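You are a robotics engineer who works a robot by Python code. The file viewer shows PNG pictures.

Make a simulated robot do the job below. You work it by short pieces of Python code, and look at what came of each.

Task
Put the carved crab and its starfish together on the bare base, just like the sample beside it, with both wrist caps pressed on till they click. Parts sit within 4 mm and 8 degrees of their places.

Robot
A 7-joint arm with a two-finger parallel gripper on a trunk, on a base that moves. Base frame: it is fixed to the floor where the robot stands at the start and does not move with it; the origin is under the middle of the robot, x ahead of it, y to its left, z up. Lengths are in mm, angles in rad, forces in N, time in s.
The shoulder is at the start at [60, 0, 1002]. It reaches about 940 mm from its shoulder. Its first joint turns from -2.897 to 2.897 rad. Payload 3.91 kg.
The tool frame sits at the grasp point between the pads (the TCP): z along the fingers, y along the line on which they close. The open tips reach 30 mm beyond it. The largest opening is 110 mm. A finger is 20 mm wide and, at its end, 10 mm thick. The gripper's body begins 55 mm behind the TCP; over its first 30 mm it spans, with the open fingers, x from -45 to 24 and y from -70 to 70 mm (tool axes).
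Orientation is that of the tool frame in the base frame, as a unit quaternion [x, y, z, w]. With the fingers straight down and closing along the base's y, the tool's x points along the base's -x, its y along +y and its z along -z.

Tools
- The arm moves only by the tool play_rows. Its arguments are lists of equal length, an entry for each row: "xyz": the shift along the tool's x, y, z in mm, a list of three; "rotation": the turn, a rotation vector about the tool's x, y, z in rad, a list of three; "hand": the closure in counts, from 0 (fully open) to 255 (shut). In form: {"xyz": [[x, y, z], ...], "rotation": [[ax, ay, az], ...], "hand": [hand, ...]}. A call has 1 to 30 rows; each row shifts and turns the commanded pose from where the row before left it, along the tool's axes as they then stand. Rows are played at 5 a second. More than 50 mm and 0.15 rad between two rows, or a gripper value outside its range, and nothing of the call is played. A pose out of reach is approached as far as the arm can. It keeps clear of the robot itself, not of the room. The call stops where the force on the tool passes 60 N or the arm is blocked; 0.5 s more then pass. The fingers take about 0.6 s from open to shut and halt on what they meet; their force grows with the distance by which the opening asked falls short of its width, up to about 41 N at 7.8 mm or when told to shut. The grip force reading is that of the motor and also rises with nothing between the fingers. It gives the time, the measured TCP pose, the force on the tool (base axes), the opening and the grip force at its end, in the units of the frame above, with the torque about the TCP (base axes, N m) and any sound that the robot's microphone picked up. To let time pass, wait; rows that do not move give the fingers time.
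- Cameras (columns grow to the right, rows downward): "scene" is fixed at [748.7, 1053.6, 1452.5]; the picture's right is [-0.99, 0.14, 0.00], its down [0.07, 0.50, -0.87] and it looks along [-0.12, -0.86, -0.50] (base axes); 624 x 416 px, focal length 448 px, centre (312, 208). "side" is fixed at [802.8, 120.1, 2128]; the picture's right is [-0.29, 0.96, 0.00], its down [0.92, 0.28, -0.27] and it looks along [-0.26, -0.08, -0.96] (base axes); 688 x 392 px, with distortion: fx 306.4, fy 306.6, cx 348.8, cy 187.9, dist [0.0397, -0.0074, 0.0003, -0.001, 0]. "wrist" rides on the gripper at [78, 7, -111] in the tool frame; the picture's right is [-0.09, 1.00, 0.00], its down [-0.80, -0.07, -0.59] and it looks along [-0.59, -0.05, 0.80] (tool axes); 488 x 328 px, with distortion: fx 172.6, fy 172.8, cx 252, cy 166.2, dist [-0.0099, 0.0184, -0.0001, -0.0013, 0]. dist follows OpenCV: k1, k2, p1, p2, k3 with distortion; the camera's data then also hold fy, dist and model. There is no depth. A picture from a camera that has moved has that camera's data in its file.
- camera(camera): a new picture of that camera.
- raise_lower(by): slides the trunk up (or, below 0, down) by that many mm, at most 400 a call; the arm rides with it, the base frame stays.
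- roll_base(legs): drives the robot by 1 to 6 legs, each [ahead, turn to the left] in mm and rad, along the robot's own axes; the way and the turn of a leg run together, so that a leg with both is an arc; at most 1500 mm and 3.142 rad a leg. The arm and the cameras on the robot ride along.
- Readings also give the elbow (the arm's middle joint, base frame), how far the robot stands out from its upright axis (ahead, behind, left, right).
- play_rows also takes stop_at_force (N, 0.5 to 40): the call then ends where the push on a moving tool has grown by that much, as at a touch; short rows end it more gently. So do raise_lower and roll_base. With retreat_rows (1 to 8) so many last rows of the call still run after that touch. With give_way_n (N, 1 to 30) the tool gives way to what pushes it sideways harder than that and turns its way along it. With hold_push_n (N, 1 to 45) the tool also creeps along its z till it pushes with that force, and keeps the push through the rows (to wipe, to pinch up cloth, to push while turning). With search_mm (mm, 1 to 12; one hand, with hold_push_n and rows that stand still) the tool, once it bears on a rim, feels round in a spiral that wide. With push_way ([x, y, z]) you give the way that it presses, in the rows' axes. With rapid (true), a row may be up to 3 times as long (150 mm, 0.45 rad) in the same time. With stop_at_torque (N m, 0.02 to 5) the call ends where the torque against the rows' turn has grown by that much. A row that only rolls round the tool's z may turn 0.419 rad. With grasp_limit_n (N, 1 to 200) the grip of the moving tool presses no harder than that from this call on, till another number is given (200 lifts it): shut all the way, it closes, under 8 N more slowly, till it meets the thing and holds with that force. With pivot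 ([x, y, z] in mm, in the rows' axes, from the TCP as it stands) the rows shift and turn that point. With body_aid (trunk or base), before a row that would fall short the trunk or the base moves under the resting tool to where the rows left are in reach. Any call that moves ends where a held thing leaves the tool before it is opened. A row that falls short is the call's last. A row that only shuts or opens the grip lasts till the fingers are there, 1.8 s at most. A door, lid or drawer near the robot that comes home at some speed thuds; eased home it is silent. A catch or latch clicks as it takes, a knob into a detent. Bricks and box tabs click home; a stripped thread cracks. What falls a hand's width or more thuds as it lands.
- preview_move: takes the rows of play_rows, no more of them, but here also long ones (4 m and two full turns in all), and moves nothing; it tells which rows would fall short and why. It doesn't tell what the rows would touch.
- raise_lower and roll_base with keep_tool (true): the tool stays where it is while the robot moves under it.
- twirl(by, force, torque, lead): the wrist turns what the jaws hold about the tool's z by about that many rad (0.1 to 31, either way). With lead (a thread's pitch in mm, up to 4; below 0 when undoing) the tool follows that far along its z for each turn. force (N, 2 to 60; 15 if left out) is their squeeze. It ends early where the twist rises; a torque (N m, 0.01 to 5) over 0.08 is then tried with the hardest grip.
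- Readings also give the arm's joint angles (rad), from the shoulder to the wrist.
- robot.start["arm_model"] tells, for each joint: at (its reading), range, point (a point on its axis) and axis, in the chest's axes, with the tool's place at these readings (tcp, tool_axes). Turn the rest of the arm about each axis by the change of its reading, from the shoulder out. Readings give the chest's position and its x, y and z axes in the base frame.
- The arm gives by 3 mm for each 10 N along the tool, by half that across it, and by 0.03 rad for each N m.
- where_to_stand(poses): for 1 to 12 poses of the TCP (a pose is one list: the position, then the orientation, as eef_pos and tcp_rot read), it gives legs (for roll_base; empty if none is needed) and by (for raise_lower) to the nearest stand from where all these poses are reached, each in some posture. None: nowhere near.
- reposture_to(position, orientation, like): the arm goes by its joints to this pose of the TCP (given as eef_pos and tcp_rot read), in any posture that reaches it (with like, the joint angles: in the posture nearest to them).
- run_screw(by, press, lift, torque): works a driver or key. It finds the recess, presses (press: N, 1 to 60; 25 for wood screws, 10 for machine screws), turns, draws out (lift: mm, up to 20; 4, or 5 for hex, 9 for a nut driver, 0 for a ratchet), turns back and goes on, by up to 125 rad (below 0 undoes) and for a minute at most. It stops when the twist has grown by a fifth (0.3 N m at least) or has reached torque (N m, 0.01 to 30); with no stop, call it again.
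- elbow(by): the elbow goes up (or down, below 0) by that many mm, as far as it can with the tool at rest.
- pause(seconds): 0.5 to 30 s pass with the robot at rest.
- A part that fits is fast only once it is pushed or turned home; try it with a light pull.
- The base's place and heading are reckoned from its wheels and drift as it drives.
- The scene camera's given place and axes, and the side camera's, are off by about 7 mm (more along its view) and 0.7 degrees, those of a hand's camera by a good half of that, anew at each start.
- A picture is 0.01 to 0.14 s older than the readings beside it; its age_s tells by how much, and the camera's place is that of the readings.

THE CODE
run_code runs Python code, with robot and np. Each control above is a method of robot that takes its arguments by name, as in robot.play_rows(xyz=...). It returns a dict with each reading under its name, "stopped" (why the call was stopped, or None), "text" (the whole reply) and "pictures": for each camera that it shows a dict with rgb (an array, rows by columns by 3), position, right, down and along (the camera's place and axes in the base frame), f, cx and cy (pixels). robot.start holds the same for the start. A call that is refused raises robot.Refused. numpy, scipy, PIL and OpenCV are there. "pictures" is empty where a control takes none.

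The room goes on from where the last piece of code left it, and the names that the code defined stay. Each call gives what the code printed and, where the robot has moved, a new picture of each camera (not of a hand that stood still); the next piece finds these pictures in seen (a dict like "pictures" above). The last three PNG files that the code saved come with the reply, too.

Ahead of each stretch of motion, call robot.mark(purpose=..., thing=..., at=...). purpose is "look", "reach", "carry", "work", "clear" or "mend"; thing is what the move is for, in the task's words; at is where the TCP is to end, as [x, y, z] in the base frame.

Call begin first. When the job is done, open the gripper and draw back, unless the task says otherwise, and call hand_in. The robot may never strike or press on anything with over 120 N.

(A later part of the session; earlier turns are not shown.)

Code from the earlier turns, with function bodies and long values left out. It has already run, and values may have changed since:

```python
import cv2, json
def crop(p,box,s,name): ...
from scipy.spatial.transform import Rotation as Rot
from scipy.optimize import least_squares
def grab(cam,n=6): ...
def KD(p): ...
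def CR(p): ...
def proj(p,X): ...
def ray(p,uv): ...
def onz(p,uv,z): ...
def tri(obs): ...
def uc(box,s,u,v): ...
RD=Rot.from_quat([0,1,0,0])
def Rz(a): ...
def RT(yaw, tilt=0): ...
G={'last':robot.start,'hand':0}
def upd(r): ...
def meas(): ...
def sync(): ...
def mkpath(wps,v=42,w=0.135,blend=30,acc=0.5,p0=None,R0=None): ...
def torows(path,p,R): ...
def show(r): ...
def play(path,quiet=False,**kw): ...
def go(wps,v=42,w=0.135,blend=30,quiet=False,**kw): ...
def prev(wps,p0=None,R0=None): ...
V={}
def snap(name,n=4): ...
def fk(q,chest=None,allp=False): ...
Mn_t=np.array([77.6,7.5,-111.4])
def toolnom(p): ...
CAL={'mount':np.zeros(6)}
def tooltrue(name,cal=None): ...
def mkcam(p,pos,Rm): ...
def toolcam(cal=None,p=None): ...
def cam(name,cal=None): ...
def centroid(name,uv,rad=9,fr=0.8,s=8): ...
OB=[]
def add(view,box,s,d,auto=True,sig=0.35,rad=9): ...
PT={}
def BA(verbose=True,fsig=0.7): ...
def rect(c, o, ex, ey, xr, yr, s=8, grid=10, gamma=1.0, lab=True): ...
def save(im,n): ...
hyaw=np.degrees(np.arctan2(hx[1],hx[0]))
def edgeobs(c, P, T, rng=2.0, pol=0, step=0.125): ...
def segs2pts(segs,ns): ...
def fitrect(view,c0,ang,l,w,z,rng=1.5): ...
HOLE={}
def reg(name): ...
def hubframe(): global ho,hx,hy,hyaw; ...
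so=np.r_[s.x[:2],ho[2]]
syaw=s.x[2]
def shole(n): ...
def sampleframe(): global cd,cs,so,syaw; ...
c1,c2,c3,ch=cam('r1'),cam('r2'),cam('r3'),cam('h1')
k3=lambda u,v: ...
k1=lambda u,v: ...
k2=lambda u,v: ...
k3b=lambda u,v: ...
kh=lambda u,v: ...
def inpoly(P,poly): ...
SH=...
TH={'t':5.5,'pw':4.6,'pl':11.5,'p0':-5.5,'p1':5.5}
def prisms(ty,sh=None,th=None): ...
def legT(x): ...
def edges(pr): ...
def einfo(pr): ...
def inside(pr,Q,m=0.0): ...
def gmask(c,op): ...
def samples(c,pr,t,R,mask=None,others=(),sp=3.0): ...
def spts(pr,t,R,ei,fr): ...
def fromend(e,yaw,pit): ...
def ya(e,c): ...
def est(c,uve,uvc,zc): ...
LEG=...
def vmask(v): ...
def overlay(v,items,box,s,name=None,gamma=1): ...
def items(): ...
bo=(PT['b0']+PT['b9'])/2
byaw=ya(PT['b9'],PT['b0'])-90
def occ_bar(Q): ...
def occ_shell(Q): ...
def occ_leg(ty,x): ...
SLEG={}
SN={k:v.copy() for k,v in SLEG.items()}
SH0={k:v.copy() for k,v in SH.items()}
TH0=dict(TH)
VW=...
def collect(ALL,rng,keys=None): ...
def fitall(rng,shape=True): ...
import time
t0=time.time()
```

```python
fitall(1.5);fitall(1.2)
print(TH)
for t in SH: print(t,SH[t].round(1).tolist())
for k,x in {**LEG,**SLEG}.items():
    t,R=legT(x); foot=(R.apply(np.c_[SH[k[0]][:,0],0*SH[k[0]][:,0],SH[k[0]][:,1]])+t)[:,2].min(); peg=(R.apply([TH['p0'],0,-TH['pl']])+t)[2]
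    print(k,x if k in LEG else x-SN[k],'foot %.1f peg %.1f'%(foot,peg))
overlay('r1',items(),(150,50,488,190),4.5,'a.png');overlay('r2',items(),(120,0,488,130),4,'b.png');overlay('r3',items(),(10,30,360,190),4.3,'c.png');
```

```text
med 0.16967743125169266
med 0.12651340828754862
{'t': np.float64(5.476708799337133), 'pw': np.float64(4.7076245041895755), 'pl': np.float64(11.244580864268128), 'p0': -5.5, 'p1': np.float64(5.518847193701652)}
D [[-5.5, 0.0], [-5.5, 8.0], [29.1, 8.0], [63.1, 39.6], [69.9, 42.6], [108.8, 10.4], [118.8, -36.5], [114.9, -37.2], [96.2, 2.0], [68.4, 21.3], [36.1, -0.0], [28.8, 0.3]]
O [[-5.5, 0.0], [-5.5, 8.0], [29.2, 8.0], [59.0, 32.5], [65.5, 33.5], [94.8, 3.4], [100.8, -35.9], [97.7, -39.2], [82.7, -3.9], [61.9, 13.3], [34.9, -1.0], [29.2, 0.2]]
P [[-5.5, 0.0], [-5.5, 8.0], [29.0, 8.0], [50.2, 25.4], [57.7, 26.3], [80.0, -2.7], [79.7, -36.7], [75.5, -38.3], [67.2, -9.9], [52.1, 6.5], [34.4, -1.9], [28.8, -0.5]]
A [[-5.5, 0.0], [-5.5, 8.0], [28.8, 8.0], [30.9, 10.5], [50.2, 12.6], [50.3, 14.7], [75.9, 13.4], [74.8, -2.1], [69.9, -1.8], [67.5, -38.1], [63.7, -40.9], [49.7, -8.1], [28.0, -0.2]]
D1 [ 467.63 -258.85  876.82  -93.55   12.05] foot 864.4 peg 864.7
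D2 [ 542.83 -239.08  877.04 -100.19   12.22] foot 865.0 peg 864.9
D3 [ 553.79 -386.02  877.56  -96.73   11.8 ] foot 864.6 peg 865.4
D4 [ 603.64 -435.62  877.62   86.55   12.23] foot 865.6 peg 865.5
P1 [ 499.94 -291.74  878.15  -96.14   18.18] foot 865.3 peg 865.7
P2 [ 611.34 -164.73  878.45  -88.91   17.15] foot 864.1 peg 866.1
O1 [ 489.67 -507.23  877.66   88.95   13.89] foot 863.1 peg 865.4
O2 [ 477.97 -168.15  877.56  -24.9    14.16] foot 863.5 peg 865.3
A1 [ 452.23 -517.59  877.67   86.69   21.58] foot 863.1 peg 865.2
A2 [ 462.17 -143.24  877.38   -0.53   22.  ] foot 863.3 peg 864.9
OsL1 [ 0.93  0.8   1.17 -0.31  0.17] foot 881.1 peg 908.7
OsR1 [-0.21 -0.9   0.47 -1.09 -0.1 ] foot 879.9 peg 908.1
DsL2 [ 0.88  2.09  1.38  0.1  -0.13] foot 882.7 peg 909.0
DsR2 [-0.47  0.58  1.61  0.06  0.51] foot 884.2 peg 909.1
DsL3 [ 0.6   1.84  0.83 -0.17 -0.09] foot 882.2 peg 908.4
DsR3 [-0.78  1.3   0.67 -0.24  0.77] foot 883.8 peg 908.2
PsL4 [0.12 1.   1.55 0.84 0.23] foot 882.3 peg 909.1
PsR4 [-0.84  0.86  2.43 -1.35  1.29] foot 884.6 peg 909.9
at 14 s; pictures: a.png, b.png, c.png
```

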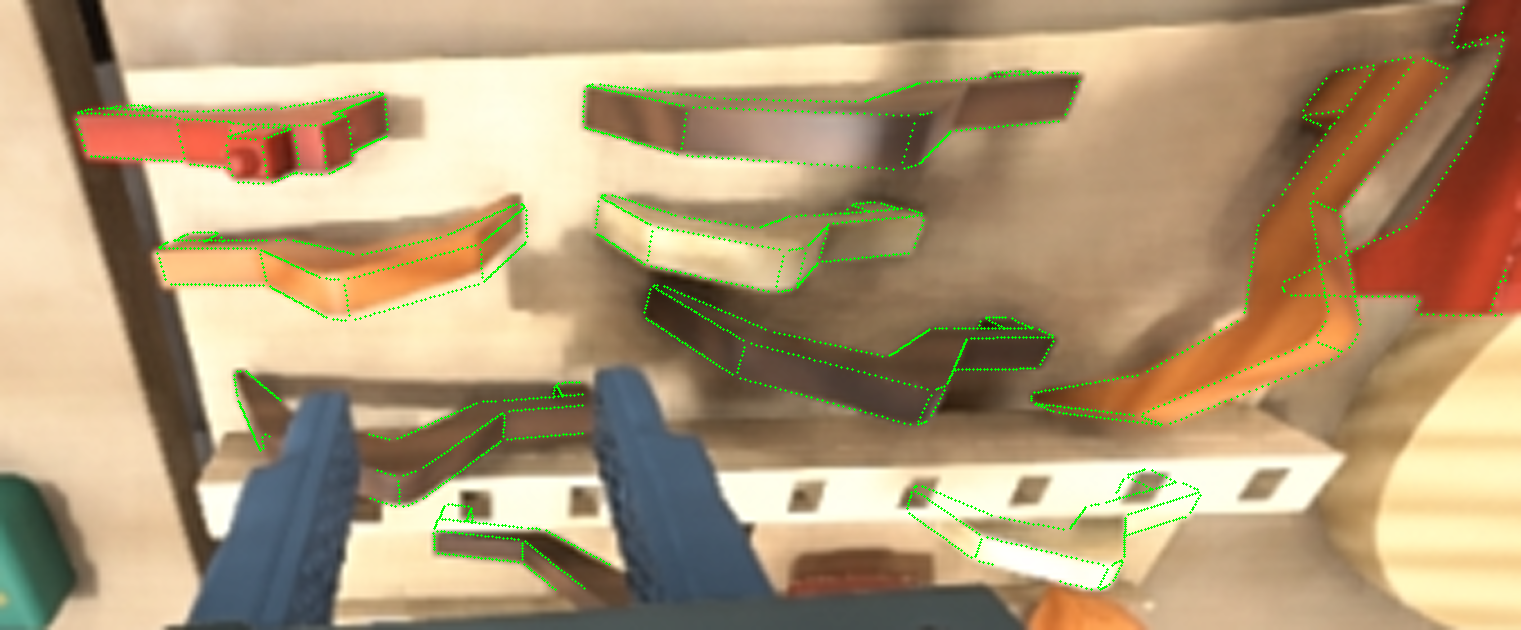

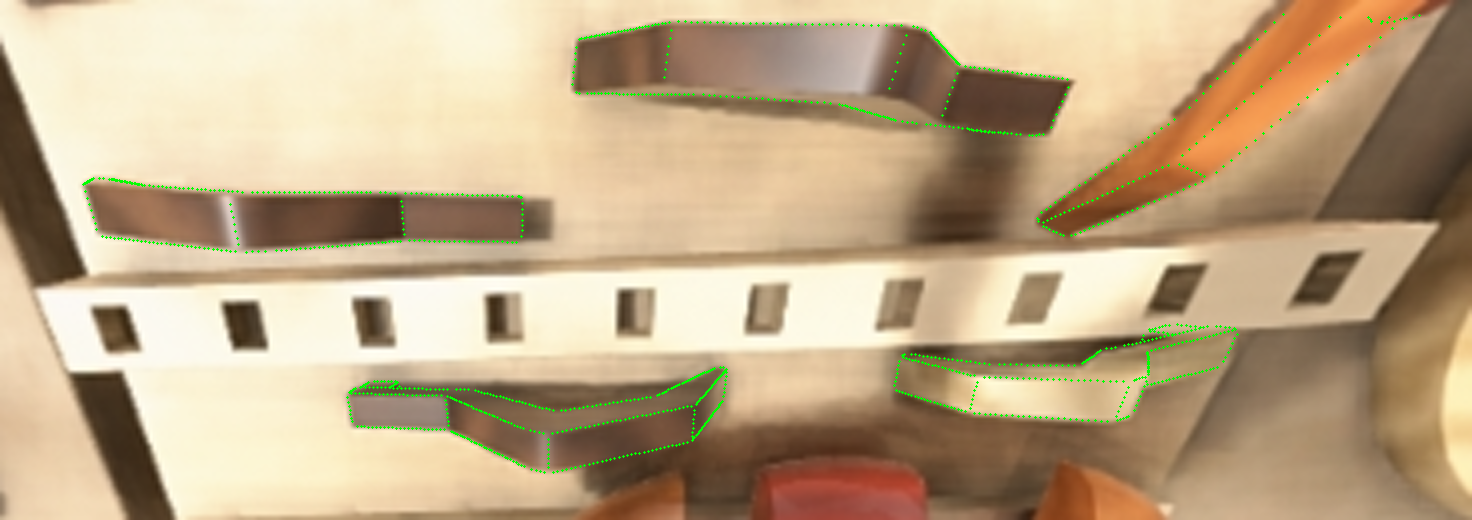

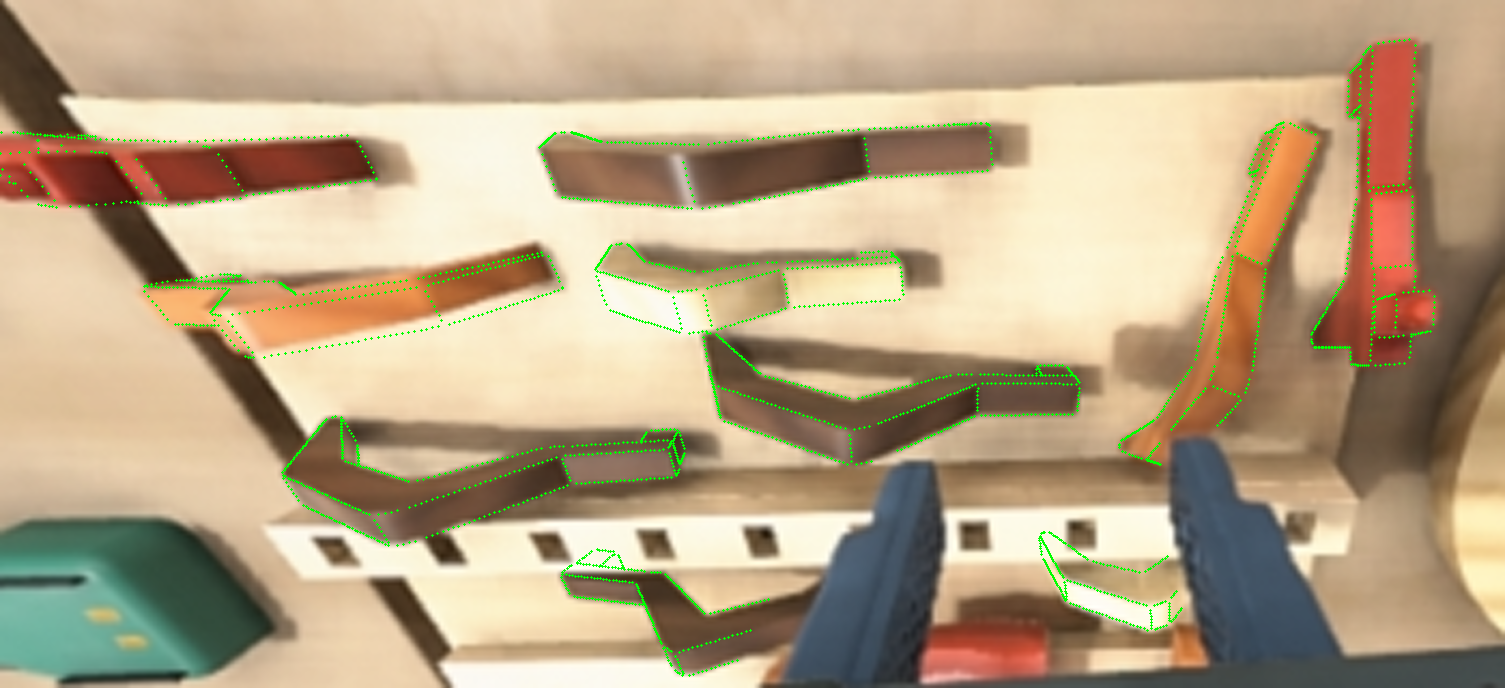

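```python
def H(op): return int(round(np.clip((110.3-op)/0.4293,0,255)))
def fitpose(pr,views,x0,sig,others=(),rngs=(2.5,1.5,1.2),T=legT,prior=None):
    # views: list of (camera, mask)
    x=np.array(x0,float); xp=x.copy() if prior is None else np.array(prior,float); sig=np.array(sig,float)
    for rng in rngs:
        D=[]
        for c,m in views:
            ei,fr=samples(c,pr,*T(x),m,others,sp=2.5)
            if len(ei)<3: continue
            uv,n,g=edgeobs(c,*spts(pr,*T(x),ei,fr),rng=rng); D.append((c,ei,fr,uv,n,np.clip((g-6)/30,0,1)))
        f=lambda x:np.concatenate([((proj(c,spts(pr,*T(x),ei,fr)[0])-uv)*n).sum(1)*w/.4 for c,ei,fr,uv,n,w in D]+[(x-xp)/sig*2])
        s=least_squares(f,x,loss='soft_l1',f_scale=1,max_nfev=12); x=s.x
    sc=0;N=0
    for c,ei,fr,uv,n,w in D:
        e=((proj(c,spts(pr,*T(x),ei,fr)[0])-uv)*n).sum(1); sc+=(w*np.exp(-.5*(e/.4)**2)).sum(); N+=len(e)
    return x,sc/N
def cv_(v): return cam(v),vmask(v)
def refit(k,views,dy=(0,),sig=(2,2,.5,3,.4)):
    oth=[occ_leg(j[0],y) for j,y in LEG.items() if j!=k and np.linalg.norm(y[:2]-LEG[k][:2])<170]+[occ_bar]
    rs=[fitpose(prisms(k[0]),[cv_(v) for v in views],LEG[k]+[0,0,0,d,0],sig,oth) for d in dy]
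    return max(rs,key=lambda r:r[1])
for k in ['O1','P2','A1']:
    x,sc=refit(k,VW[k],(-3,-1.5,0,1.5,3)); print(k,x,sc); LEG[k]=x
GR={'D':(60,17),'O':(56,9),'P':(50,4),'A':(42,-6)}
def gpose(x,g,up=0):
    t,R=legT(x); return t+R.apply([g[0],0,g[1]+30+up]),R*RD
def snapr(n): 
    snap(n); reg(n); return n
gp,gR=gpose(LEG['D1'],GR['D'],38); print(gp)
print(prev([([620,100,1050],RT(-10,5)),(gp+[20,60,40],gR),(gp,gR)]))
robot.mark(purpose='reach',thing='dark leg',at=gpose(LEG['D1'],GR['D'])[0].tolist())
go([([640,160,1045],RT(5,6),100),(gp+[15,70,30],gR,H(21)),(gp,gR,H(21))],blend=[100,40])
v=snapr('gD1'); x,sc=refit('D1',[v]); print(LEG['D1'],x,sc)
overlay(v,items(),(150,0,350,200),5,'a.png');
```

```text
O1 [ 489.84 -508.52  877.69   90.55   13.66] 0.6868018857485974
P2 [ 611.67 -164.82  878.59  -89.15   17.11] 0.5776762928249641
A1 [ 452.35 -517.74  877.47   86.75   21.59] 0.6115408903602609
[ 465.09 -299.7   972.47]
every row is in reach
t 19.2 pos [ 465.1 -299.9  971.6] err [ 0.01 -0.2  -0.87] rerr(deg) [ 0.19 -0.06 -0.03] F [-0.5, 0.8, 0.1] T [0.0, -0.02, 0.01] open 21.1 gf 0.1 stop None
    ["joints allow a turn about the tool's z of: [1.92, -3.84]"]
[ 467.63 -258.85  876.82  -93.55   12.05] [ 466.21 -260.77  877.22  -93.55   11.89] 0.8470348394105709
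at 19 s; pictures: scene, wrist, side, a.png
```

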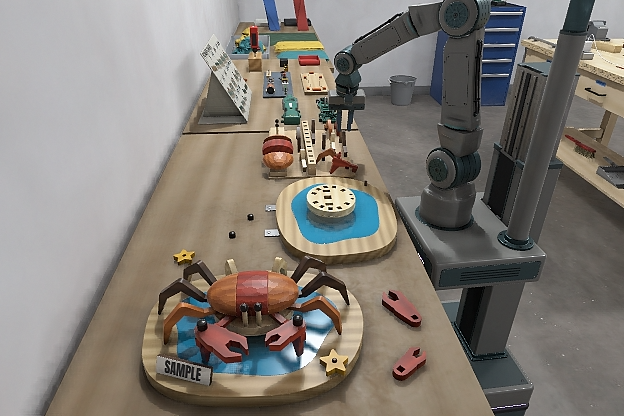

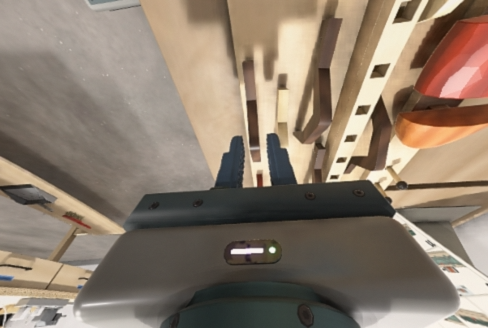

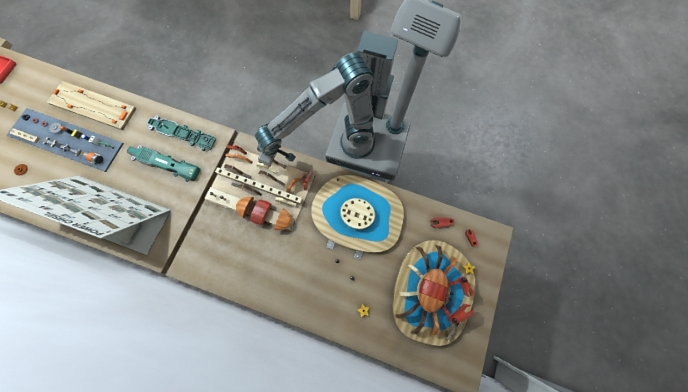

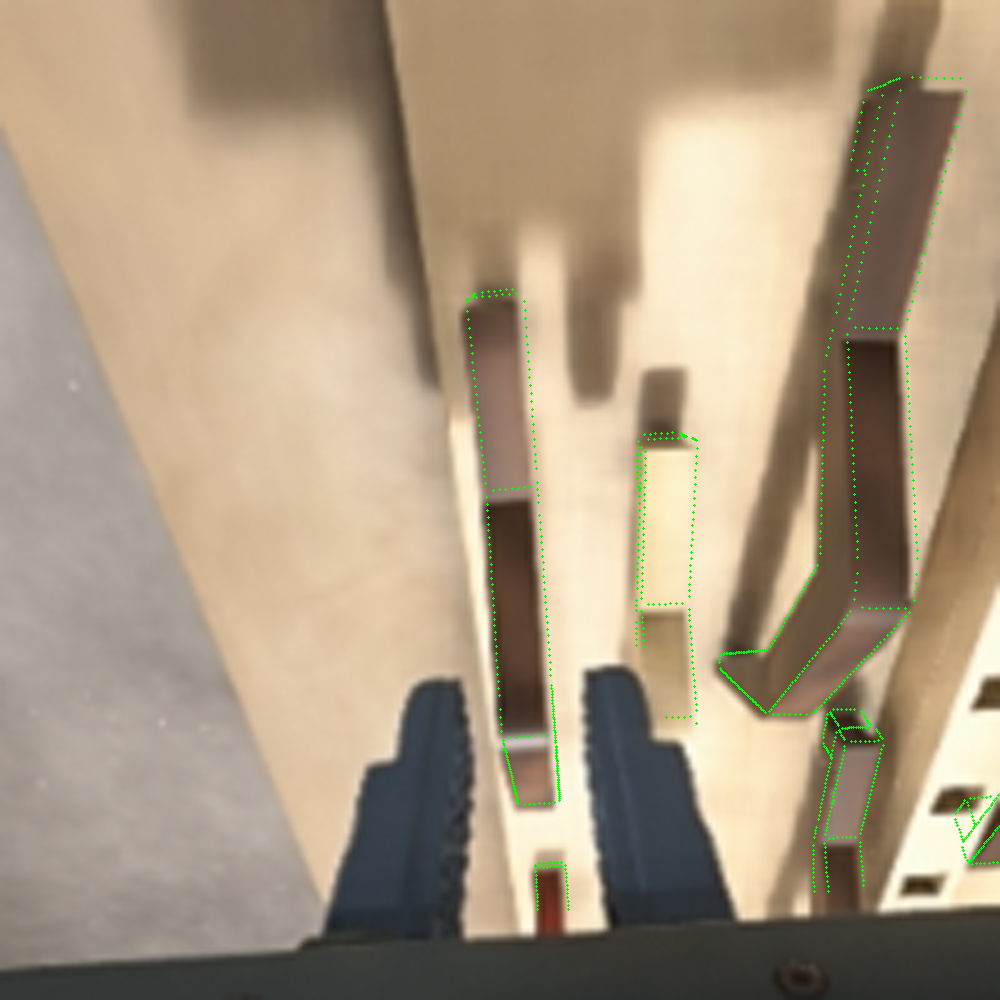

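```python
def holelist():
    L={}
    for i in range(10): L['b%d'%i]=(PT['b%d'%i],byaw,12.6,10.6)
    for n in HOLE: L[n]=(PT[n],HOLE[n][1],12.5,10.5)
    L['sL']=(PT['sL'],hyaw,18.8,12.5);L['sR']=(PT['sR'],hyaw,18.8,12.5);L['sC']=(PT['sC'],hyaw,18.8,18.5)
    L['eL']=(PT['eL'],0,8.5,0);L['eR']=(PT['eR'],0,8.5,0)
    return L
def outline(c0,ang,l,w):
    if w==0:
        a=np.linspace(0,2*np.pi,20,endpoint=False); return c0+l/2*np.c_[np.cos(a),np.sin(a),0*a],np.c_[-np.sin(a),np.cos(a),0*a]
    e=Rz(ang).apply([1,0,0]);f=Rz(ang).apply([0,1,0]); q=[c0+e*l/2*i+f*w/2*j for i,j in((1,1),(-1,1),(-1,-1),(1,-1))]
    return segs2pts([(q[i],q[(i+1)%4]) for i in range(4)],[6]*4)
PLACED={}; XOCC=[]
def visible(c,P,mask,occ):
    uv=proj(c,P); h,w=c['rgb'].shape[:2]
    ok=(uv[:,0]>3)&(uv[:,0]<w-4)&(uv[:,1]>3)&(uv[:,1]<h-4)&((P-c['position'])@c['along']>20)
    if mask is not None: ok&=mask[np.clip(uv[:,1].round().astype(int),0,h-1),np.clip(uv[:,0].round().astype(int),0,w-1)]==0
    if ok.any():
        v=c['position']-P; v/=np.linalg.norm(v,axis=1)[:,None]; Q=P[:,None]+v[:,None]*np.arange(1.5,150,2)[None,:,None]
        for fn in occ: ok&=~fn(Q).any(1)
    return ok
def autoholes(v,occ=(),rng0=3.0,maxd=330):
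    c=cam(v); m=vmask(v); got={}
    occ=list(occ)+[occ_leg(k[0],x) for k,x in {**LEG,**PLACED}.items()]+XOCC
    OB[:]=[o for o in OB if not(o[0]==v and o[1] in holelist())]
    for n,(c0,ang,l,w) in holelist().items():
        if np.linalg.norm(c0-c['position'])>maxd: continue
        P,T=outline(c0,ang,l,w); ok=visible(c,P,m,occ)
        if ok.mean()<0.99: continue
        q=proj(c,P)
        if min(np.linalg.svd(q-q.mean(0))[1])/np.sqrt(len(q))<1.5: continue
        tt=proj(c,P+T*.1)-q; pol=int(np.sign(((q-q.mean(0))*np.c_[tt[:,1],-tt[:,0]]).sum()))
        d=np.zeros(3)
        S=lambda d:outline(c0+[d[0],d[1],0],ang,l+d[2],w+d[2] if w else 0)
        for rng in (rng0,2,1.2):
            uv,nn,g=edgeobs(c,*S(d),rng=rng,pol=pol)
            s=least_squares(lambda d:np.r_[((proj(c,S(d)[0])-uv)*nn).sum(1),d[2]*.5],d,loss='soft_l1',f_scale=.25); d=s.x
        e=np.sqrt(np.mean(s.fun**2))
        if e<0.25 and np.median(g)>12:
            OB.append((v,n,proj(c,c0+[d[0],d[1],0])[0],0.25)); got[n]=d[:2].round(1).tolist()
    return got
for v in ['r1','r2','r3','h1','gD1']: print(v,autoholes(v,maxd=400))
BA(); hubframe()
```

```text
r1 {'b0': [0.1, 0.1], 'b1': [0.2, 0.0], 'b2': [0.1, 0.2], 'b3': [0.1, 0.0], 'b4': [0.2, 0.2], 'b7': [0.3, 0.0]}
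r2 {'b0': [0.2, 0.1], 'b1': [0.0, 0.0], 'b2': [0.3, 0.1], 'b3': [0.4, -0.2], 'b4': [0.1, 0.0], 'b5': [0.0, 0.1], 'b6': [0.1, 0.3], 'b7': [0.2, 0.1], 'b8': [0.2, 0.0], 'b9': [0.2, 0.1]}
r3 {'b2': [0.4, -0.1], 'b3': [0.1, -0.2], 'b5': [0.3, 0.0], 'b6': [-0.0, 0.3], 'b7': [0.3, 0.2], 'b9': [0.2, -0.1], 'L2': [-0.0, 0.0], 'L3': [-0.2, -0.1]}
h1 {'b0': [0.4, -0.3], 'b1': [0.5, -0.3], 'b2': [0.4, 0.0], 'L0': [0.2, 0.0], 'R0': [0.2, 0.1], 'L1': [0.2, 0.0], 'R1': [0.4, -0.0], 'R2': [0.6, -0.0], 'L3': [0.2, 0.1], 'L4': [0.3, 0.1], 'sL': [0.8, -0.0], 'eL': [0.4, 0.1], 'eR': [0.2, 0.2]}
gD1 {'b3': [-0.5, -1.6], 'b4': [-0.7, -1.4], 'b5': [-0.5, -1.9], 'b6': [-0.7, -1.8]}
mount [ 2.26 -1.85 -4.54  0.32  0.32  0.17] +- [0.63 0.35 0.61 0.08 0.18 0.08]
gD1 [ 0.17  0.27 -0.16  0.03  0.01  0.03] +- 
h1 [-0.31  0.03 -0.14  0.02  0.02 -0.01] +- 
r1 [ 0.17  0.04 -0.04 -0.01 -0.01  0.02] +- 
r2 [-0.26 -0.16  0.13  0.    0.03 -0.02] +- 
r3 [ 0.15 -0.13  0.31 -0.03 -0.03  0.  ] +- 
s1 [ 0.02 -0.02 -0.09 -0.01 -0.01 -0.02] +- 
scene [ 8.12 -4.64  0.8   0.33  0.    0.05] +- 
side [ 1.15  1.18  1.75  0.61 -0.56 -0.02] +- 
side rms 0.10; scene rms 0.09; h1 rms 0.14; r2 rms 0.13; r3 rms 0.13; r1 rms 0.20; s1 rms 0.12; gD1 rms 0.05; fing rms 0.71; 
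[[0.0, -0.5], [-0.3, 0.2], [1.0, -0.6], [-0.2, 0.2], [0.1, -0.3], [0.4, 1.2], [-0.0, -0.1], [-0.5, 2.1]]
hub [585.34  96.93 919.69] -3.5140131078743626
at 19 s; pictures: none, as the robot has not moved
```

```python
bo=(PT['b0']+PT['b9'])/2
for k in ['D1','D2','D3','P1']: VW[k].append('gD1')
for k in LEG:
    LEG[k]=LEG[k]+[-.3,-.3,.9,0,0]
    x,sc=refit(k,VW[k],sig=(2,2,1,2,.3)); LEG[k]=x; print(k,x,round(sc,2))
def tocmd(v,p,R):
    # command that brings the true tool to (p,R), by the error seen in view v
    t,Rt=tooltrue(v); dR=V[v]['cR']*Rt.inv()
    return V[v]['cp']+(p-t),dR*R
x,sc=refit('D1',['gD1'],sig=(2,2,.3,2,.2)); print(x,sc)
gp,gR=gpose(x,GR['D']); cp,cR=tocmd('gD1',gp,gR); print(gp,cp,np.degrees((cR*G['R'].inv()).as_rotvec()),G['R'].inv().apply(cp-G['p']))
go([(cp,cR)],v=20)
r=play([(G['p'],G['R'],255)])
v=snapr('hD1'); crop(V[v],(190,30,320,190),6,'a.png')
```

```text
D1 [ 466.68 -258.92  878.65  -93.5    11.84] 0.71
D2 [ 542.01 -239.23  878.32 -100.19   12.12] 0.6
D3 [ 552.85 -385.95  878.84  -96.65   11.63] 0.6
D4 [ 602.7  -435.76  878.54   86.45   12.17] 0.64
P1 [ 499.64 -291.91  879.08  -96.45   18.  ] 0.57
P2 [ 610.91 -165.08  879.59  -89.24   17.08] 0.58
O1 [ 489.21 -508.75  878.92   90.89   13.57] 0.69
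O2 [ 477.12 -168.33  878.75  -24.87   14.01] 0.62
A1 [ 451.56 -517.64  878.64   86.78   21.65] 0.61
A2 [ 461.32 -143.41  878.55   -0.5    21.92] 0.62
[ 466.45 -259.22  878.64  -93.54   11.74] 0.8462626504729681
[ 463.42 -308.3   936.87] [ 463.03 -308.97  937.45] [ 0.13 -0.   -0.07] [-1.85 -1.49 36.21]
t 20.4 pos [ 463.  -308.8  936.8] err [-0.03  0.17 -0.65] rerr(deg) [-0.01  0.03  0.03] F [-0.5, -0.1, 0.4] T [-0.01, -0.01, 0.02] open 21.1 gf 0.1 stop None
    ["joints allow a turn about the tool's z of: [1.92, -4.014]"]
t 21.0 pos [ 462.9 -308.7  936.8] err [-0.13  0.27 -0.65] rerr(deg) [-0.01  0.03  0.03] F [-1.1, 0.6, -0.3] T [-0.01, 0.04, 0.01] open 10.4 gf 41.3 stop None
    ['mean force: [0.08, 0.17, 0.28]', "joints allow a turn about the tool's z of: [1.92, -4.014]"]
at 21 s; pictures: scene, wrist, side, a.png
```

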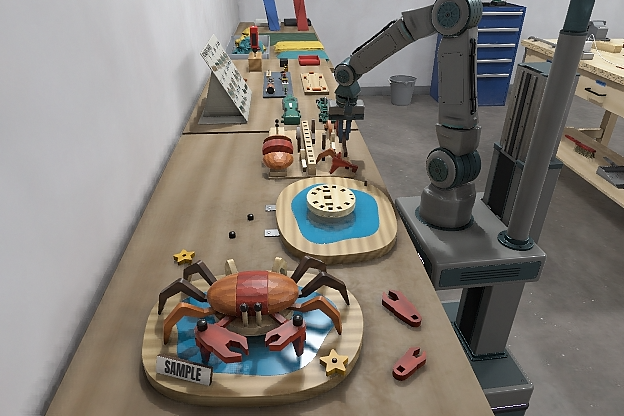

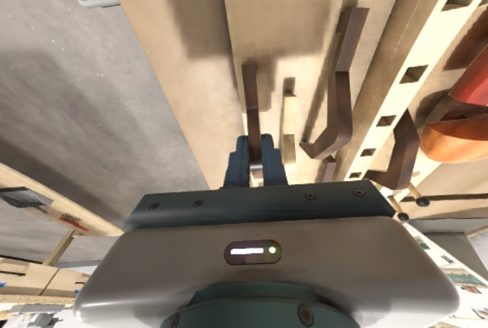

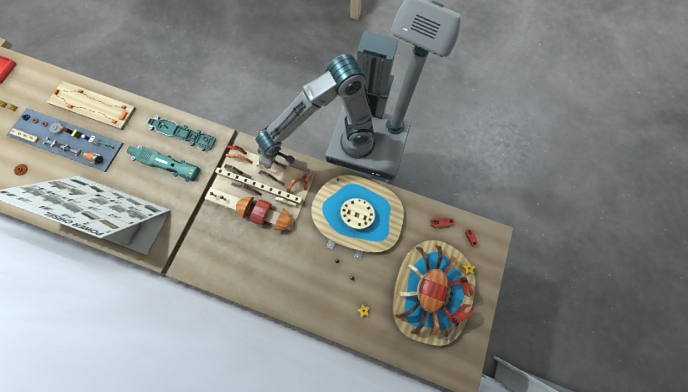

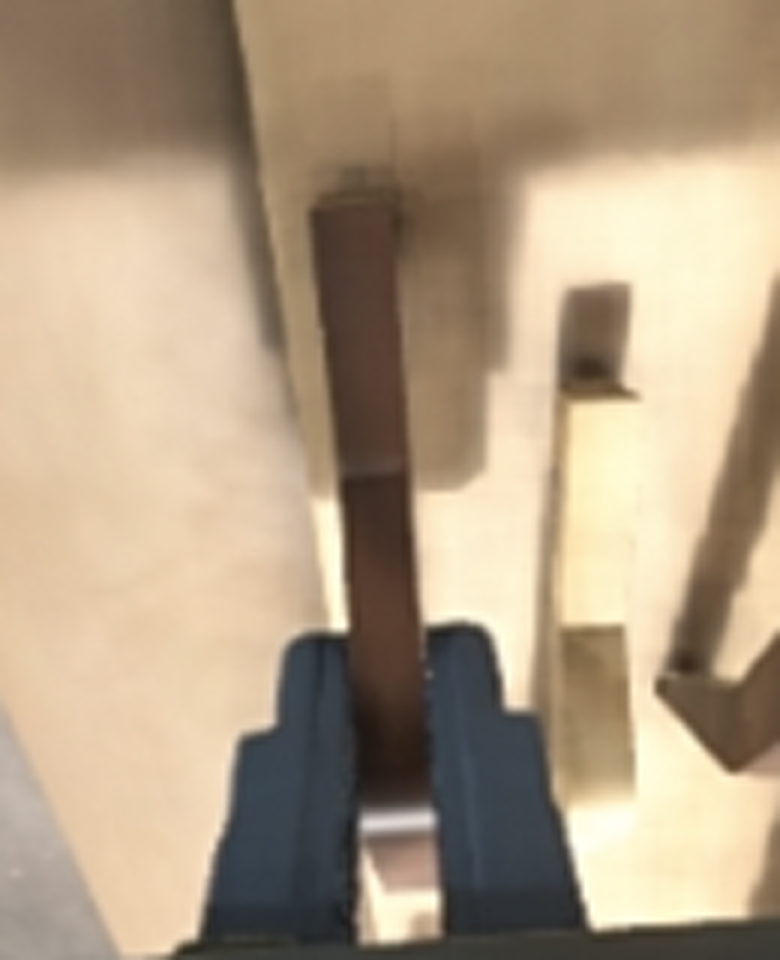

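```python
def handcam(v):
    c=toolcam(None,V[v]); M=RD.as_matrix()
    return mkcam(V[v],M@c['position'],CR(c)@M.T)
def inhand(ty,v,x0,sig=(1.5,.5,.4,.5,.3,.1),prior=None):
    return fitpose(prisms(ty),[(handcam(v),vmask(v))],x0,sig,prior=prior)
def toolfor(xh,t,R):
    # tool pose that puts the held leg at (t,R)
    th,Rh=legT(xh); RF=R*Rh.inv(); return t-RF.apply(th),RF*RD
def heldpose(xh,p,R):
    th,Rh=legT(xh); RF=R*RD.inv(); return p+RF.apply(th),RF*Rh
xh0=np.array([-60,0,-47,0,0,0.]); xh,sc=inhand('D','hD1',xh0); print(xh,sc)
LEG.pop('D1')
hp,ha=HOLE['L2']; tp_,tR_=toolfor(xh,hp+[0,0,19],Rz(ha)); print(tp_)
robot.mark(purpose='carry',thing='dark leg',at=toolfor(xh,hp,Rz(ha))[0].tolist())
p=G['p']
go([([p[0],p[1]+10,1050],G['R']),(tp_*[1,1,0]+[0,0,1045],tR_),(tp_,tR_)],blend=[35,35],v=[35,42,25])
v=snapr('iD1'); xh1,sc=inhand('D',v,xh); print(xh1,sc)
t,R=heldpose(xh1,*tooltrue(v))
def occ_T(pr,t,R,m=-1.5):
    M=R.as_matrix(); return lambda Q: inside(pr,(Q-t)@M,m)
print(autoholes(v,[occ_T(prisms('D'),t,R)]))
overlay(v,[(prisms('D'),t,R)]+[outline(*h)[0] for h in holelist().values()],(170,0,340,170),6,'a.png');
```

```text
[-60.03   0.02 -47.06   0.03  -0.09  -0.  ] 0.8016336781739668
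[588.97 -17.87 985.83]
t 24.4 pos [590.7 -17.4 985.7] err [ 1.73  0.47 -0.13] rerr(deg) [-0.    0.09  0.03] F [-0.6, 0.2, -0.6] T [-0.04, 0.04, -0.01] open 10.5 gf 41.9 stop None
    ["joints allow a turn about the tool's z of: [1.571, -4.363]"]
[-59.44  -0.02 -47.18  -0.09  -0.13  -0.01] 0.7802048457907342
{'L0': [0.2, -1.1], 'L1': [0.3, -1.2], 'L4': [0.8, -1.1], 'sL': [0.5, -1.2]}
at 24 s; pictures: scene, wrist, side, a.png
```

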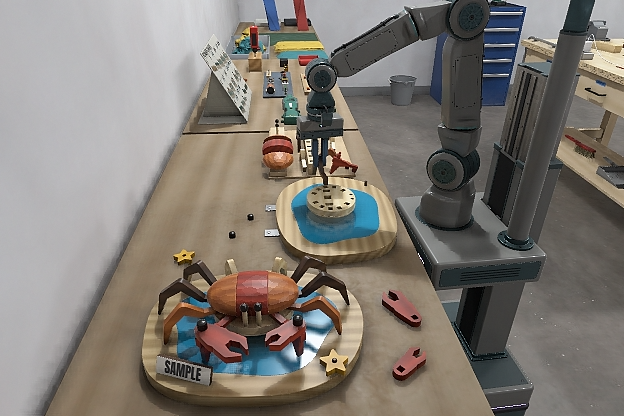

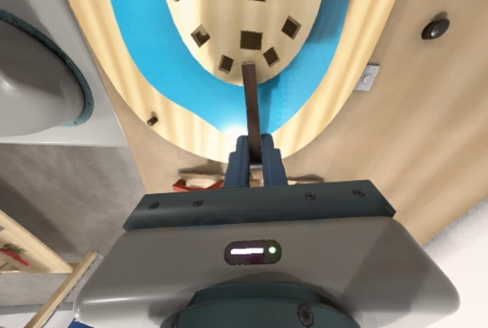

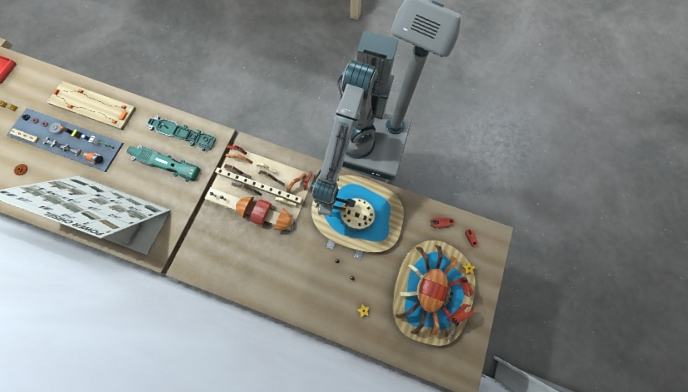

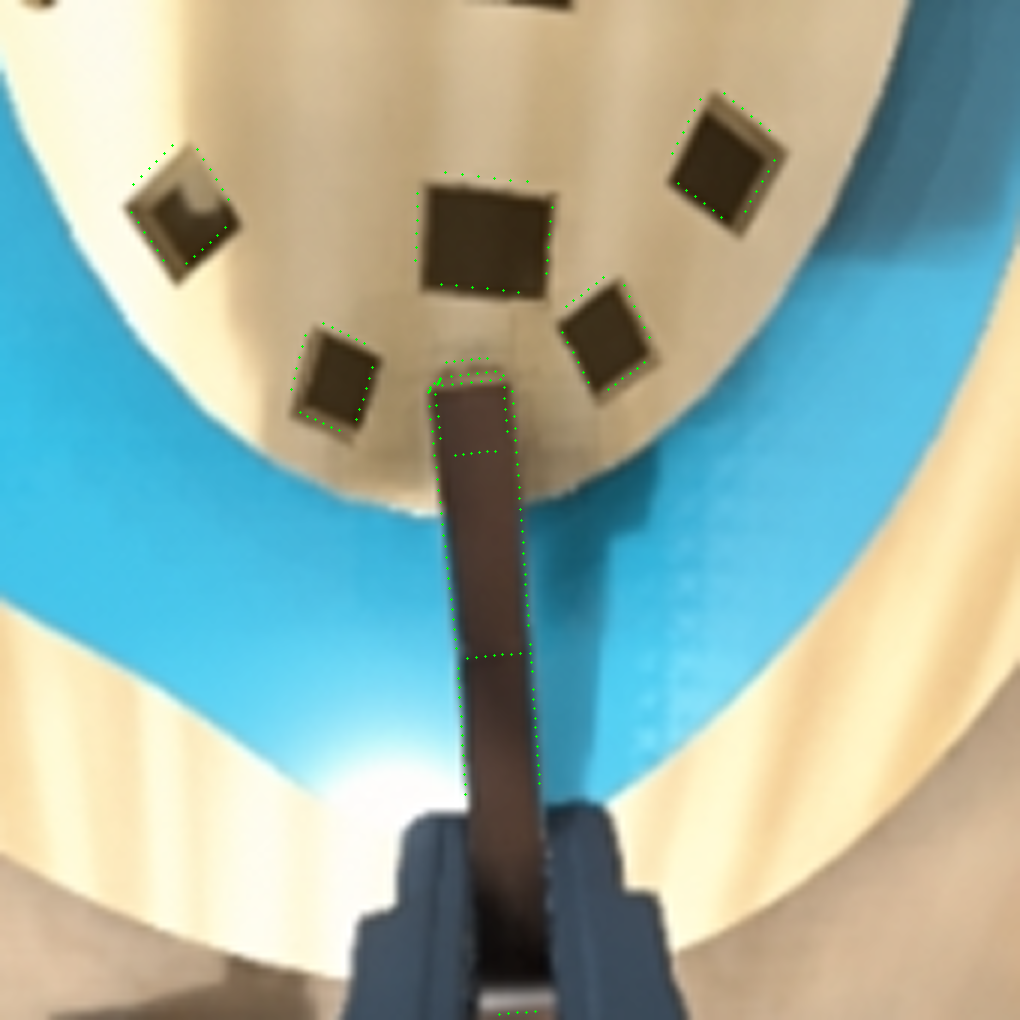

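```python
def topsamples(c,pr,t,R,mask,others=(),sp=1.5):
    E=edges(pr[:1]); N=einfo(pr[:1]); ei=[];fr=[]; n=len(pr[0][0])
    for i,(a,b) in enumerate(E):
        j=i%n
        if not ((i<2*n and j in (1,2)) or (i>=2*n and j in (1,2))): continue
        L=np.linalg.norm(b-a); m=max(2,int(L/(sp if i<2*n else .7)))
        for f in np.linspace(1.5/L,1-1.5/L,m): ei.append(i);fr.append(f)
    ei=np.array(ei);fr=np.array(fr); P=spts(pr,t,R,ei,fr)[0]; ok=visible(c,P,mask,others)
    return ei[ok],fr[ok]
def inhand(ty,v,x0,sig=(1.5,.4,.3,.4,.2,.05),prior=None,rngs=(1.8,1.2,1.0)):
    global samples
    old=samples; samples=lambda c,pr,t,R,m=None,o=(),sp=1.5: topsamples(c,pr,t,R,m,o)
    try: return fitpose(prisms(ty),[(handcam(v),vmask(v))],x0,sig,prior=prior,rngs=rngs)
    finally: samples=old
autoholes('hD1',[occ_T(prisms('D'),*heldpose(xh,*tooltrue('hD1')))])
print(autoholes('iD1',[occ_T(prisms('D'),t,R,-.5)]))
BA(); hubframe()
for v in ['hD1','iD1']: print(inhand('D',v,xh0))
xh=inhand('D','iD1',xh0)[0]
t,R=heldpose(xh,*tooltrue('iD1')); hp,ha=HOLE['L2']
print('peg rel hole',Rz(ha).inv().apply(t-hp),np.degrees((Rz(ha).inv()*R).as_rotvec()))
print({n:(PT[n]-HOLE[n][0]).round(2).tolist() for n in HOLE})
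overlay('iD1',[(prisms('D'),t,R)]+[outline(*h)[0] for h in holelist().values()],(200,20,310,120),10,'a.png');
```

```text
{'L0': [0.2, -1.1], 'L1': [0.3, -1.2], 'L4': [0.8, -1.1], 'sL': [0.5, -1.2]}
mount [ 2.58 -1.93 -4.75  0.32  0.27  0.2 ] +- [0.53 0.34 0.56 0.08 0.15 0.08]
gD1 [ 0.09 -0.02 -0.06  0.01  0.    0.01] +- 
h1 [-0.16 -0.24 -0.05  0.04  0.   -0.01] +- 
hD1 [ 0.19  0.18  0.02  0.01 -0.01  0.02] +- 
iD1 [-0.28  0.52 -0.17  0.01  0.01  0.01] +- 
r1 [ 0.15  0.07 -0.06 -0.02 -0.01  0.02] +- 
r2 [-0.32 -0.19  0.16 -0.    0.04 -0.02] +- 
r3 [ 0.21 -0.17  0.26 -0.04 -0.03 -0.  ] +- 
s1 [ 0.05 -0.04 -0.1  -0.02 -0.01 -0.03] +- 
scene [ 8.97 -5.12  1.02  0.33  0.04  0.02] +- 
side [ 1.26  0.29  1.82  0.63 -0.55 -0.05] +- 
side rms 0.10; scene rms 0.09; h1 rms 0.15; r2 rms 0.14; r3 rms 0.13; r1 rms 0.20; s1 rms 0.12; gD1 rms 0.06; hD1 rms 0.03; iD1 rms 0.05; fing rms 0.74; 
[[0.2, -0.4], [-0.2, 0.3], [1.2, -0.6], [-0.1, 0.2], [0.3, -0.2], [0.6, 1.2], [-0.0, -0.0], [-0.5, 2.1]]
hub [585.36  96.54 920.  ] -3.525871738059391
(array([-59.88,  -0.09, -46.98,  -0.04,   0.01,   0.  ]), np.float64(0.7792012438379837))
(array([-59.97,  -0.1 , -47.03,  -0.07,  -0.  ,   0.  ]), np.float64(0.8035046188240647))
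peg rel hole [-1.13  0.56 19.11] [-0.08  0.02 -0.04]
{'L0': [-0.05, 0.06, -0.0], 'R0': [-0.18, 0.01, 0.0], 'L1': [-0.17, 0.05, 0.0], 'R1': [-0.14, -0.11, 0.01], 'L2': [-0.24, 0.07, 0.0], 'R2': [-0.28, -0.15, 0.0], 'L3': [-0.23, 0.09, -0.0], 'R3': [-0.21, -0.16, 0.0], 'L4': [0.0, 0.08, -0.01], 'R4': [-0.21, -0.05, -0.0]}
at 24 s; pictures: a.png
```

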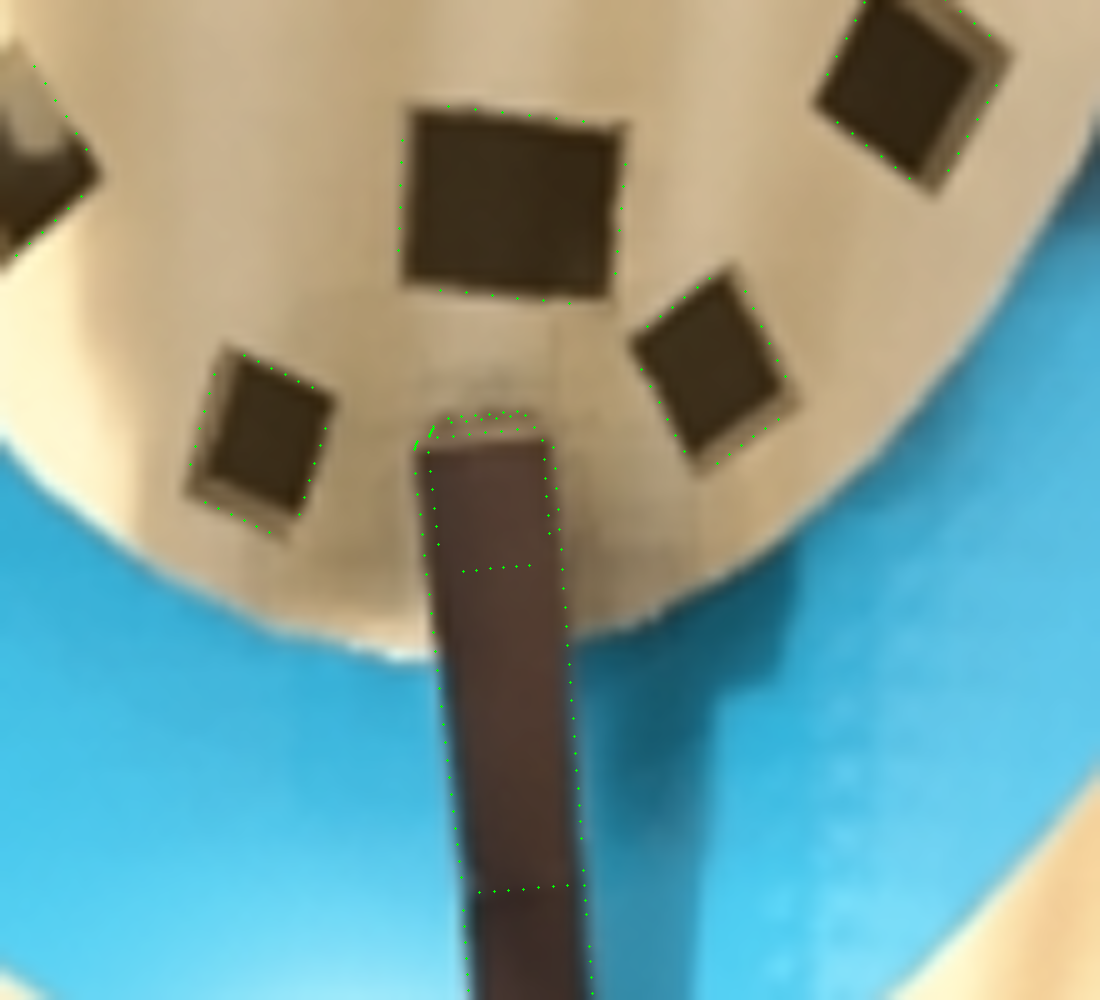

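```python
def insert(v,xh,t,R,up0,over=0.3,F=3.5,step=3.5):
    # move held part to (t,R): finish the correction 'up0' above the seat, then straight down
    cp,cR=tocmd(v,*toolfor(xh,t,R)); p0=G['p'].copy(); h=p0[2]-cp[2]; path=[]
    mid=np.r_[cp[:2],cp[2]+min(h,up0+(h-up0)*.5)]
    path.append((mid,cR,G['hand'])); z=mid[2]; zend=cp[2]-over
    n=int(np.ceil((z-zend)/step))
    for i in range(1,n+1): path.append((np.r_[cp[:2],z+(zend-z)*i/n],cR,G['hand']))
    r=play(path,stop_at_force=F); print('left to seat',meas()[0]-cp); return r
r=insert('iD1',xh,hp,Rz(ha),13)
v=snapr('jD1'); xh2=inhand('D',v,xh)[0]; print(xh2)
overlay(v,[(prisms('D'),*heldpose(xh2,*tooltrue(v)))]+[outline(*h)[0] for h in holelist().values()],(200,20,310,120),8,'a.png');
```

```text
t 25.8 pos [588.  -18.4 978.4] err [-0.51  0.65 11.96] rerr(deg) [ 0.01  0.17 -0.01] F [-0.7, 0.3, -1.0] T [-0.01, -0.04, 0.01] open 10.5 gf 41.5 stop stopped in row 4: the force on the tool changed by as much as was asked; the commanded pose now lies on the row's line, as far along as the tool got
    ["joints allow a turn about the tool's z of: [1.571, -4.363]", "stopped in row 4: the force on the tool changed by as much as was asked; the commanded pose now lies on the row's line, as far along as the tool got"]
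left to seat [-0.51  0.65 11.66]
[-60.01  -0.1  -47.04  -0.11  -0.01   0.  ]
at 26 s; pictures: scene, wrist, side, a.png
```

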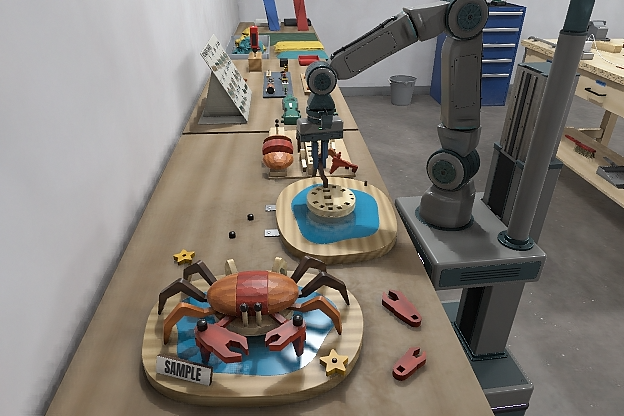

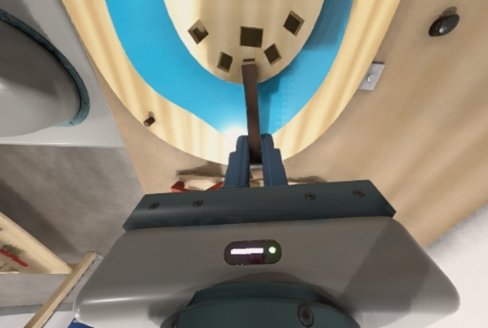

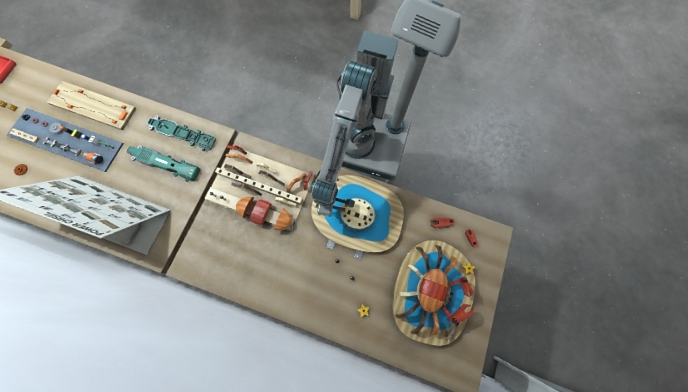

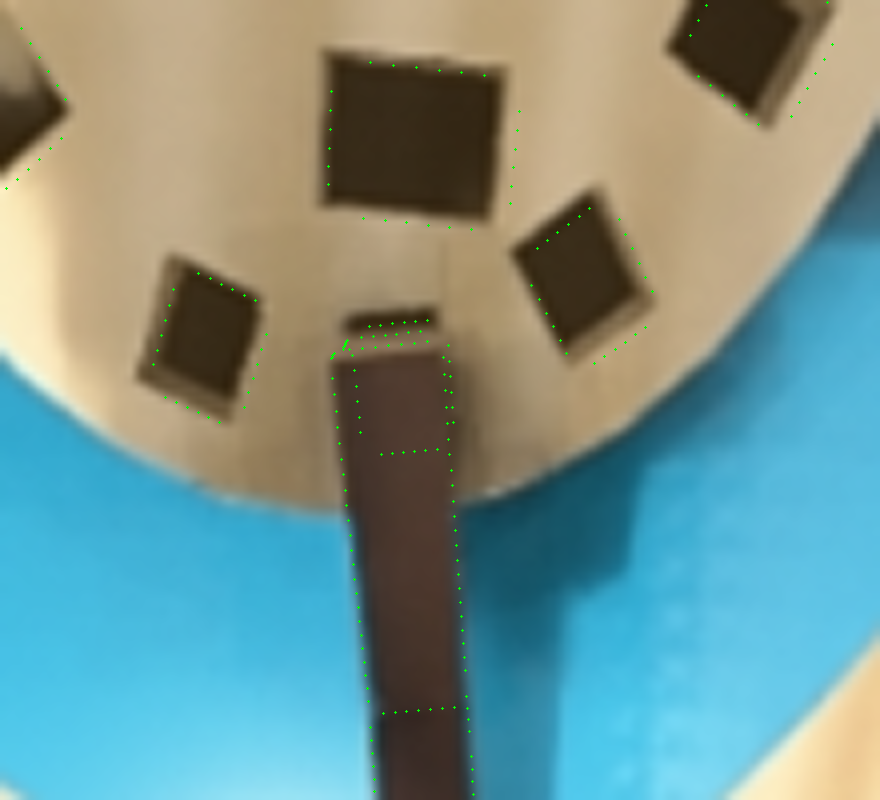

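```python
def locate(v,occ=(),sg=(1,1,.6,.12,.12,.2)):
    for it in range(2):
        got=autoholes(v,occ); os_=[o for o in OB if o[0]==v and o[1] in PT]
        if not os_: print('no holes'); return
        X=np.array([PT[o[1]] for o in os_]); U=np.array([o[2] for o in os_])
        s=least_squares(lambda d:np.r_[((proj(cam(v,{**CAL,v:d}),X)-U)/.2).ravel(),d/np.array(sg)],CAL.get(v,np.zeros(6)),loss='soft_l1',f_scale=2); CAL[v]=s.x
    print(v,list(got),CAL[v],'rms %.2f'%(np.sqrt(np.mean(s.fun[:-6]**2))*.2))
locate('jD1',[occ_T(prisms('D'),*heldpose(xh2,*tooltrue('jD1')),-.5)])
t,R=heldpose(xh2,*tooltrue('jD1'))
print('peg rel hole',Rz(ha).inv().apply(t-hp),np.degrees((Rz(ha).inv()*R).as_rotvec()))
print(tooltrue('jD1')[0],tooltrue('iD1')[0],V['iD1']['cp'],V['jD1']['tp'],toolfor(xh,hp,Rz(ha))[0])
for v in ['iD1','jD1']: print(fk(V[v]['q'])[0],V[v]['q'],V[v]['position']-V[v]['tR'].apply(Mn_t))
print(G['last']['text'])
save(rect('jD1',hp,Rz(ha).apply([0,1,0]),Rz(ha).apply([-1,0,0]),(-15,15),(-15,15),s=25,grid=5),'a.png')
```

```text
jD1 ['L0', 'L1', 'L4'] [ 1.1  -0.81  0.36  0.01 -0.01 -0.01] rms 0.04
peg rel hole [ 1.05 -0.09 11.69] [-0.    0.   -0.08]
[589.18 -19.34 978.73] [589.65 -17.06 986.12] [588.97 -17.87 985.83] [588.  -18.4 978.4] [589.19 -18.24 967.03]
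[588.66 -14.99 985.94] [0.831, 0.007, 0.789, 2.056, -0.005, 1.082, 1.415] [589.86 -17.52 987.51]
[588.8  -16.82 979.03] [0.827, 0.016, 0.784, 2.07, -0.012, 1.059, 1.419] [588.26 -18.82 978.31]
clock: 25.8
eef_pos: [588.0, -18.4, 978.4]
tcp_rot: [0.666, 0.746, -0.001, 0.0]
ft_force: [-0.7, 0.3, -1.0]
ft_torque: [-0.01, -0.04, 0.01]
opening: 10.5
gripper_force: 41.5
joint angles: [0.827, 0.016, 0.784, 2.07, -0.012, 1.059, 1.419]
elbow: [264.0, -5.6, 1323.6]
joints allow a turn about the tool's z of: [1.571, -4.363]
trunk travel left (down, up): [-387.0, 223.0]
robot x, y, heading: [164.3, -1.1, -0.004]
stands out: [484.0, 250.0, 258.0, 258.0]
chest position: [162.2, 0.8, 941.7]
chest axes: [[1.0, -0.0018, -0.0001], [0.0018, 1.0, -0.0001], [0.0001, 0.0001, 1.0]]
stopped in row 4: the force on the tool changed by as much as was asked; the commanded pose now lies on the row's line, as far along as the tool got
at 26 s; pictures: a.png
```

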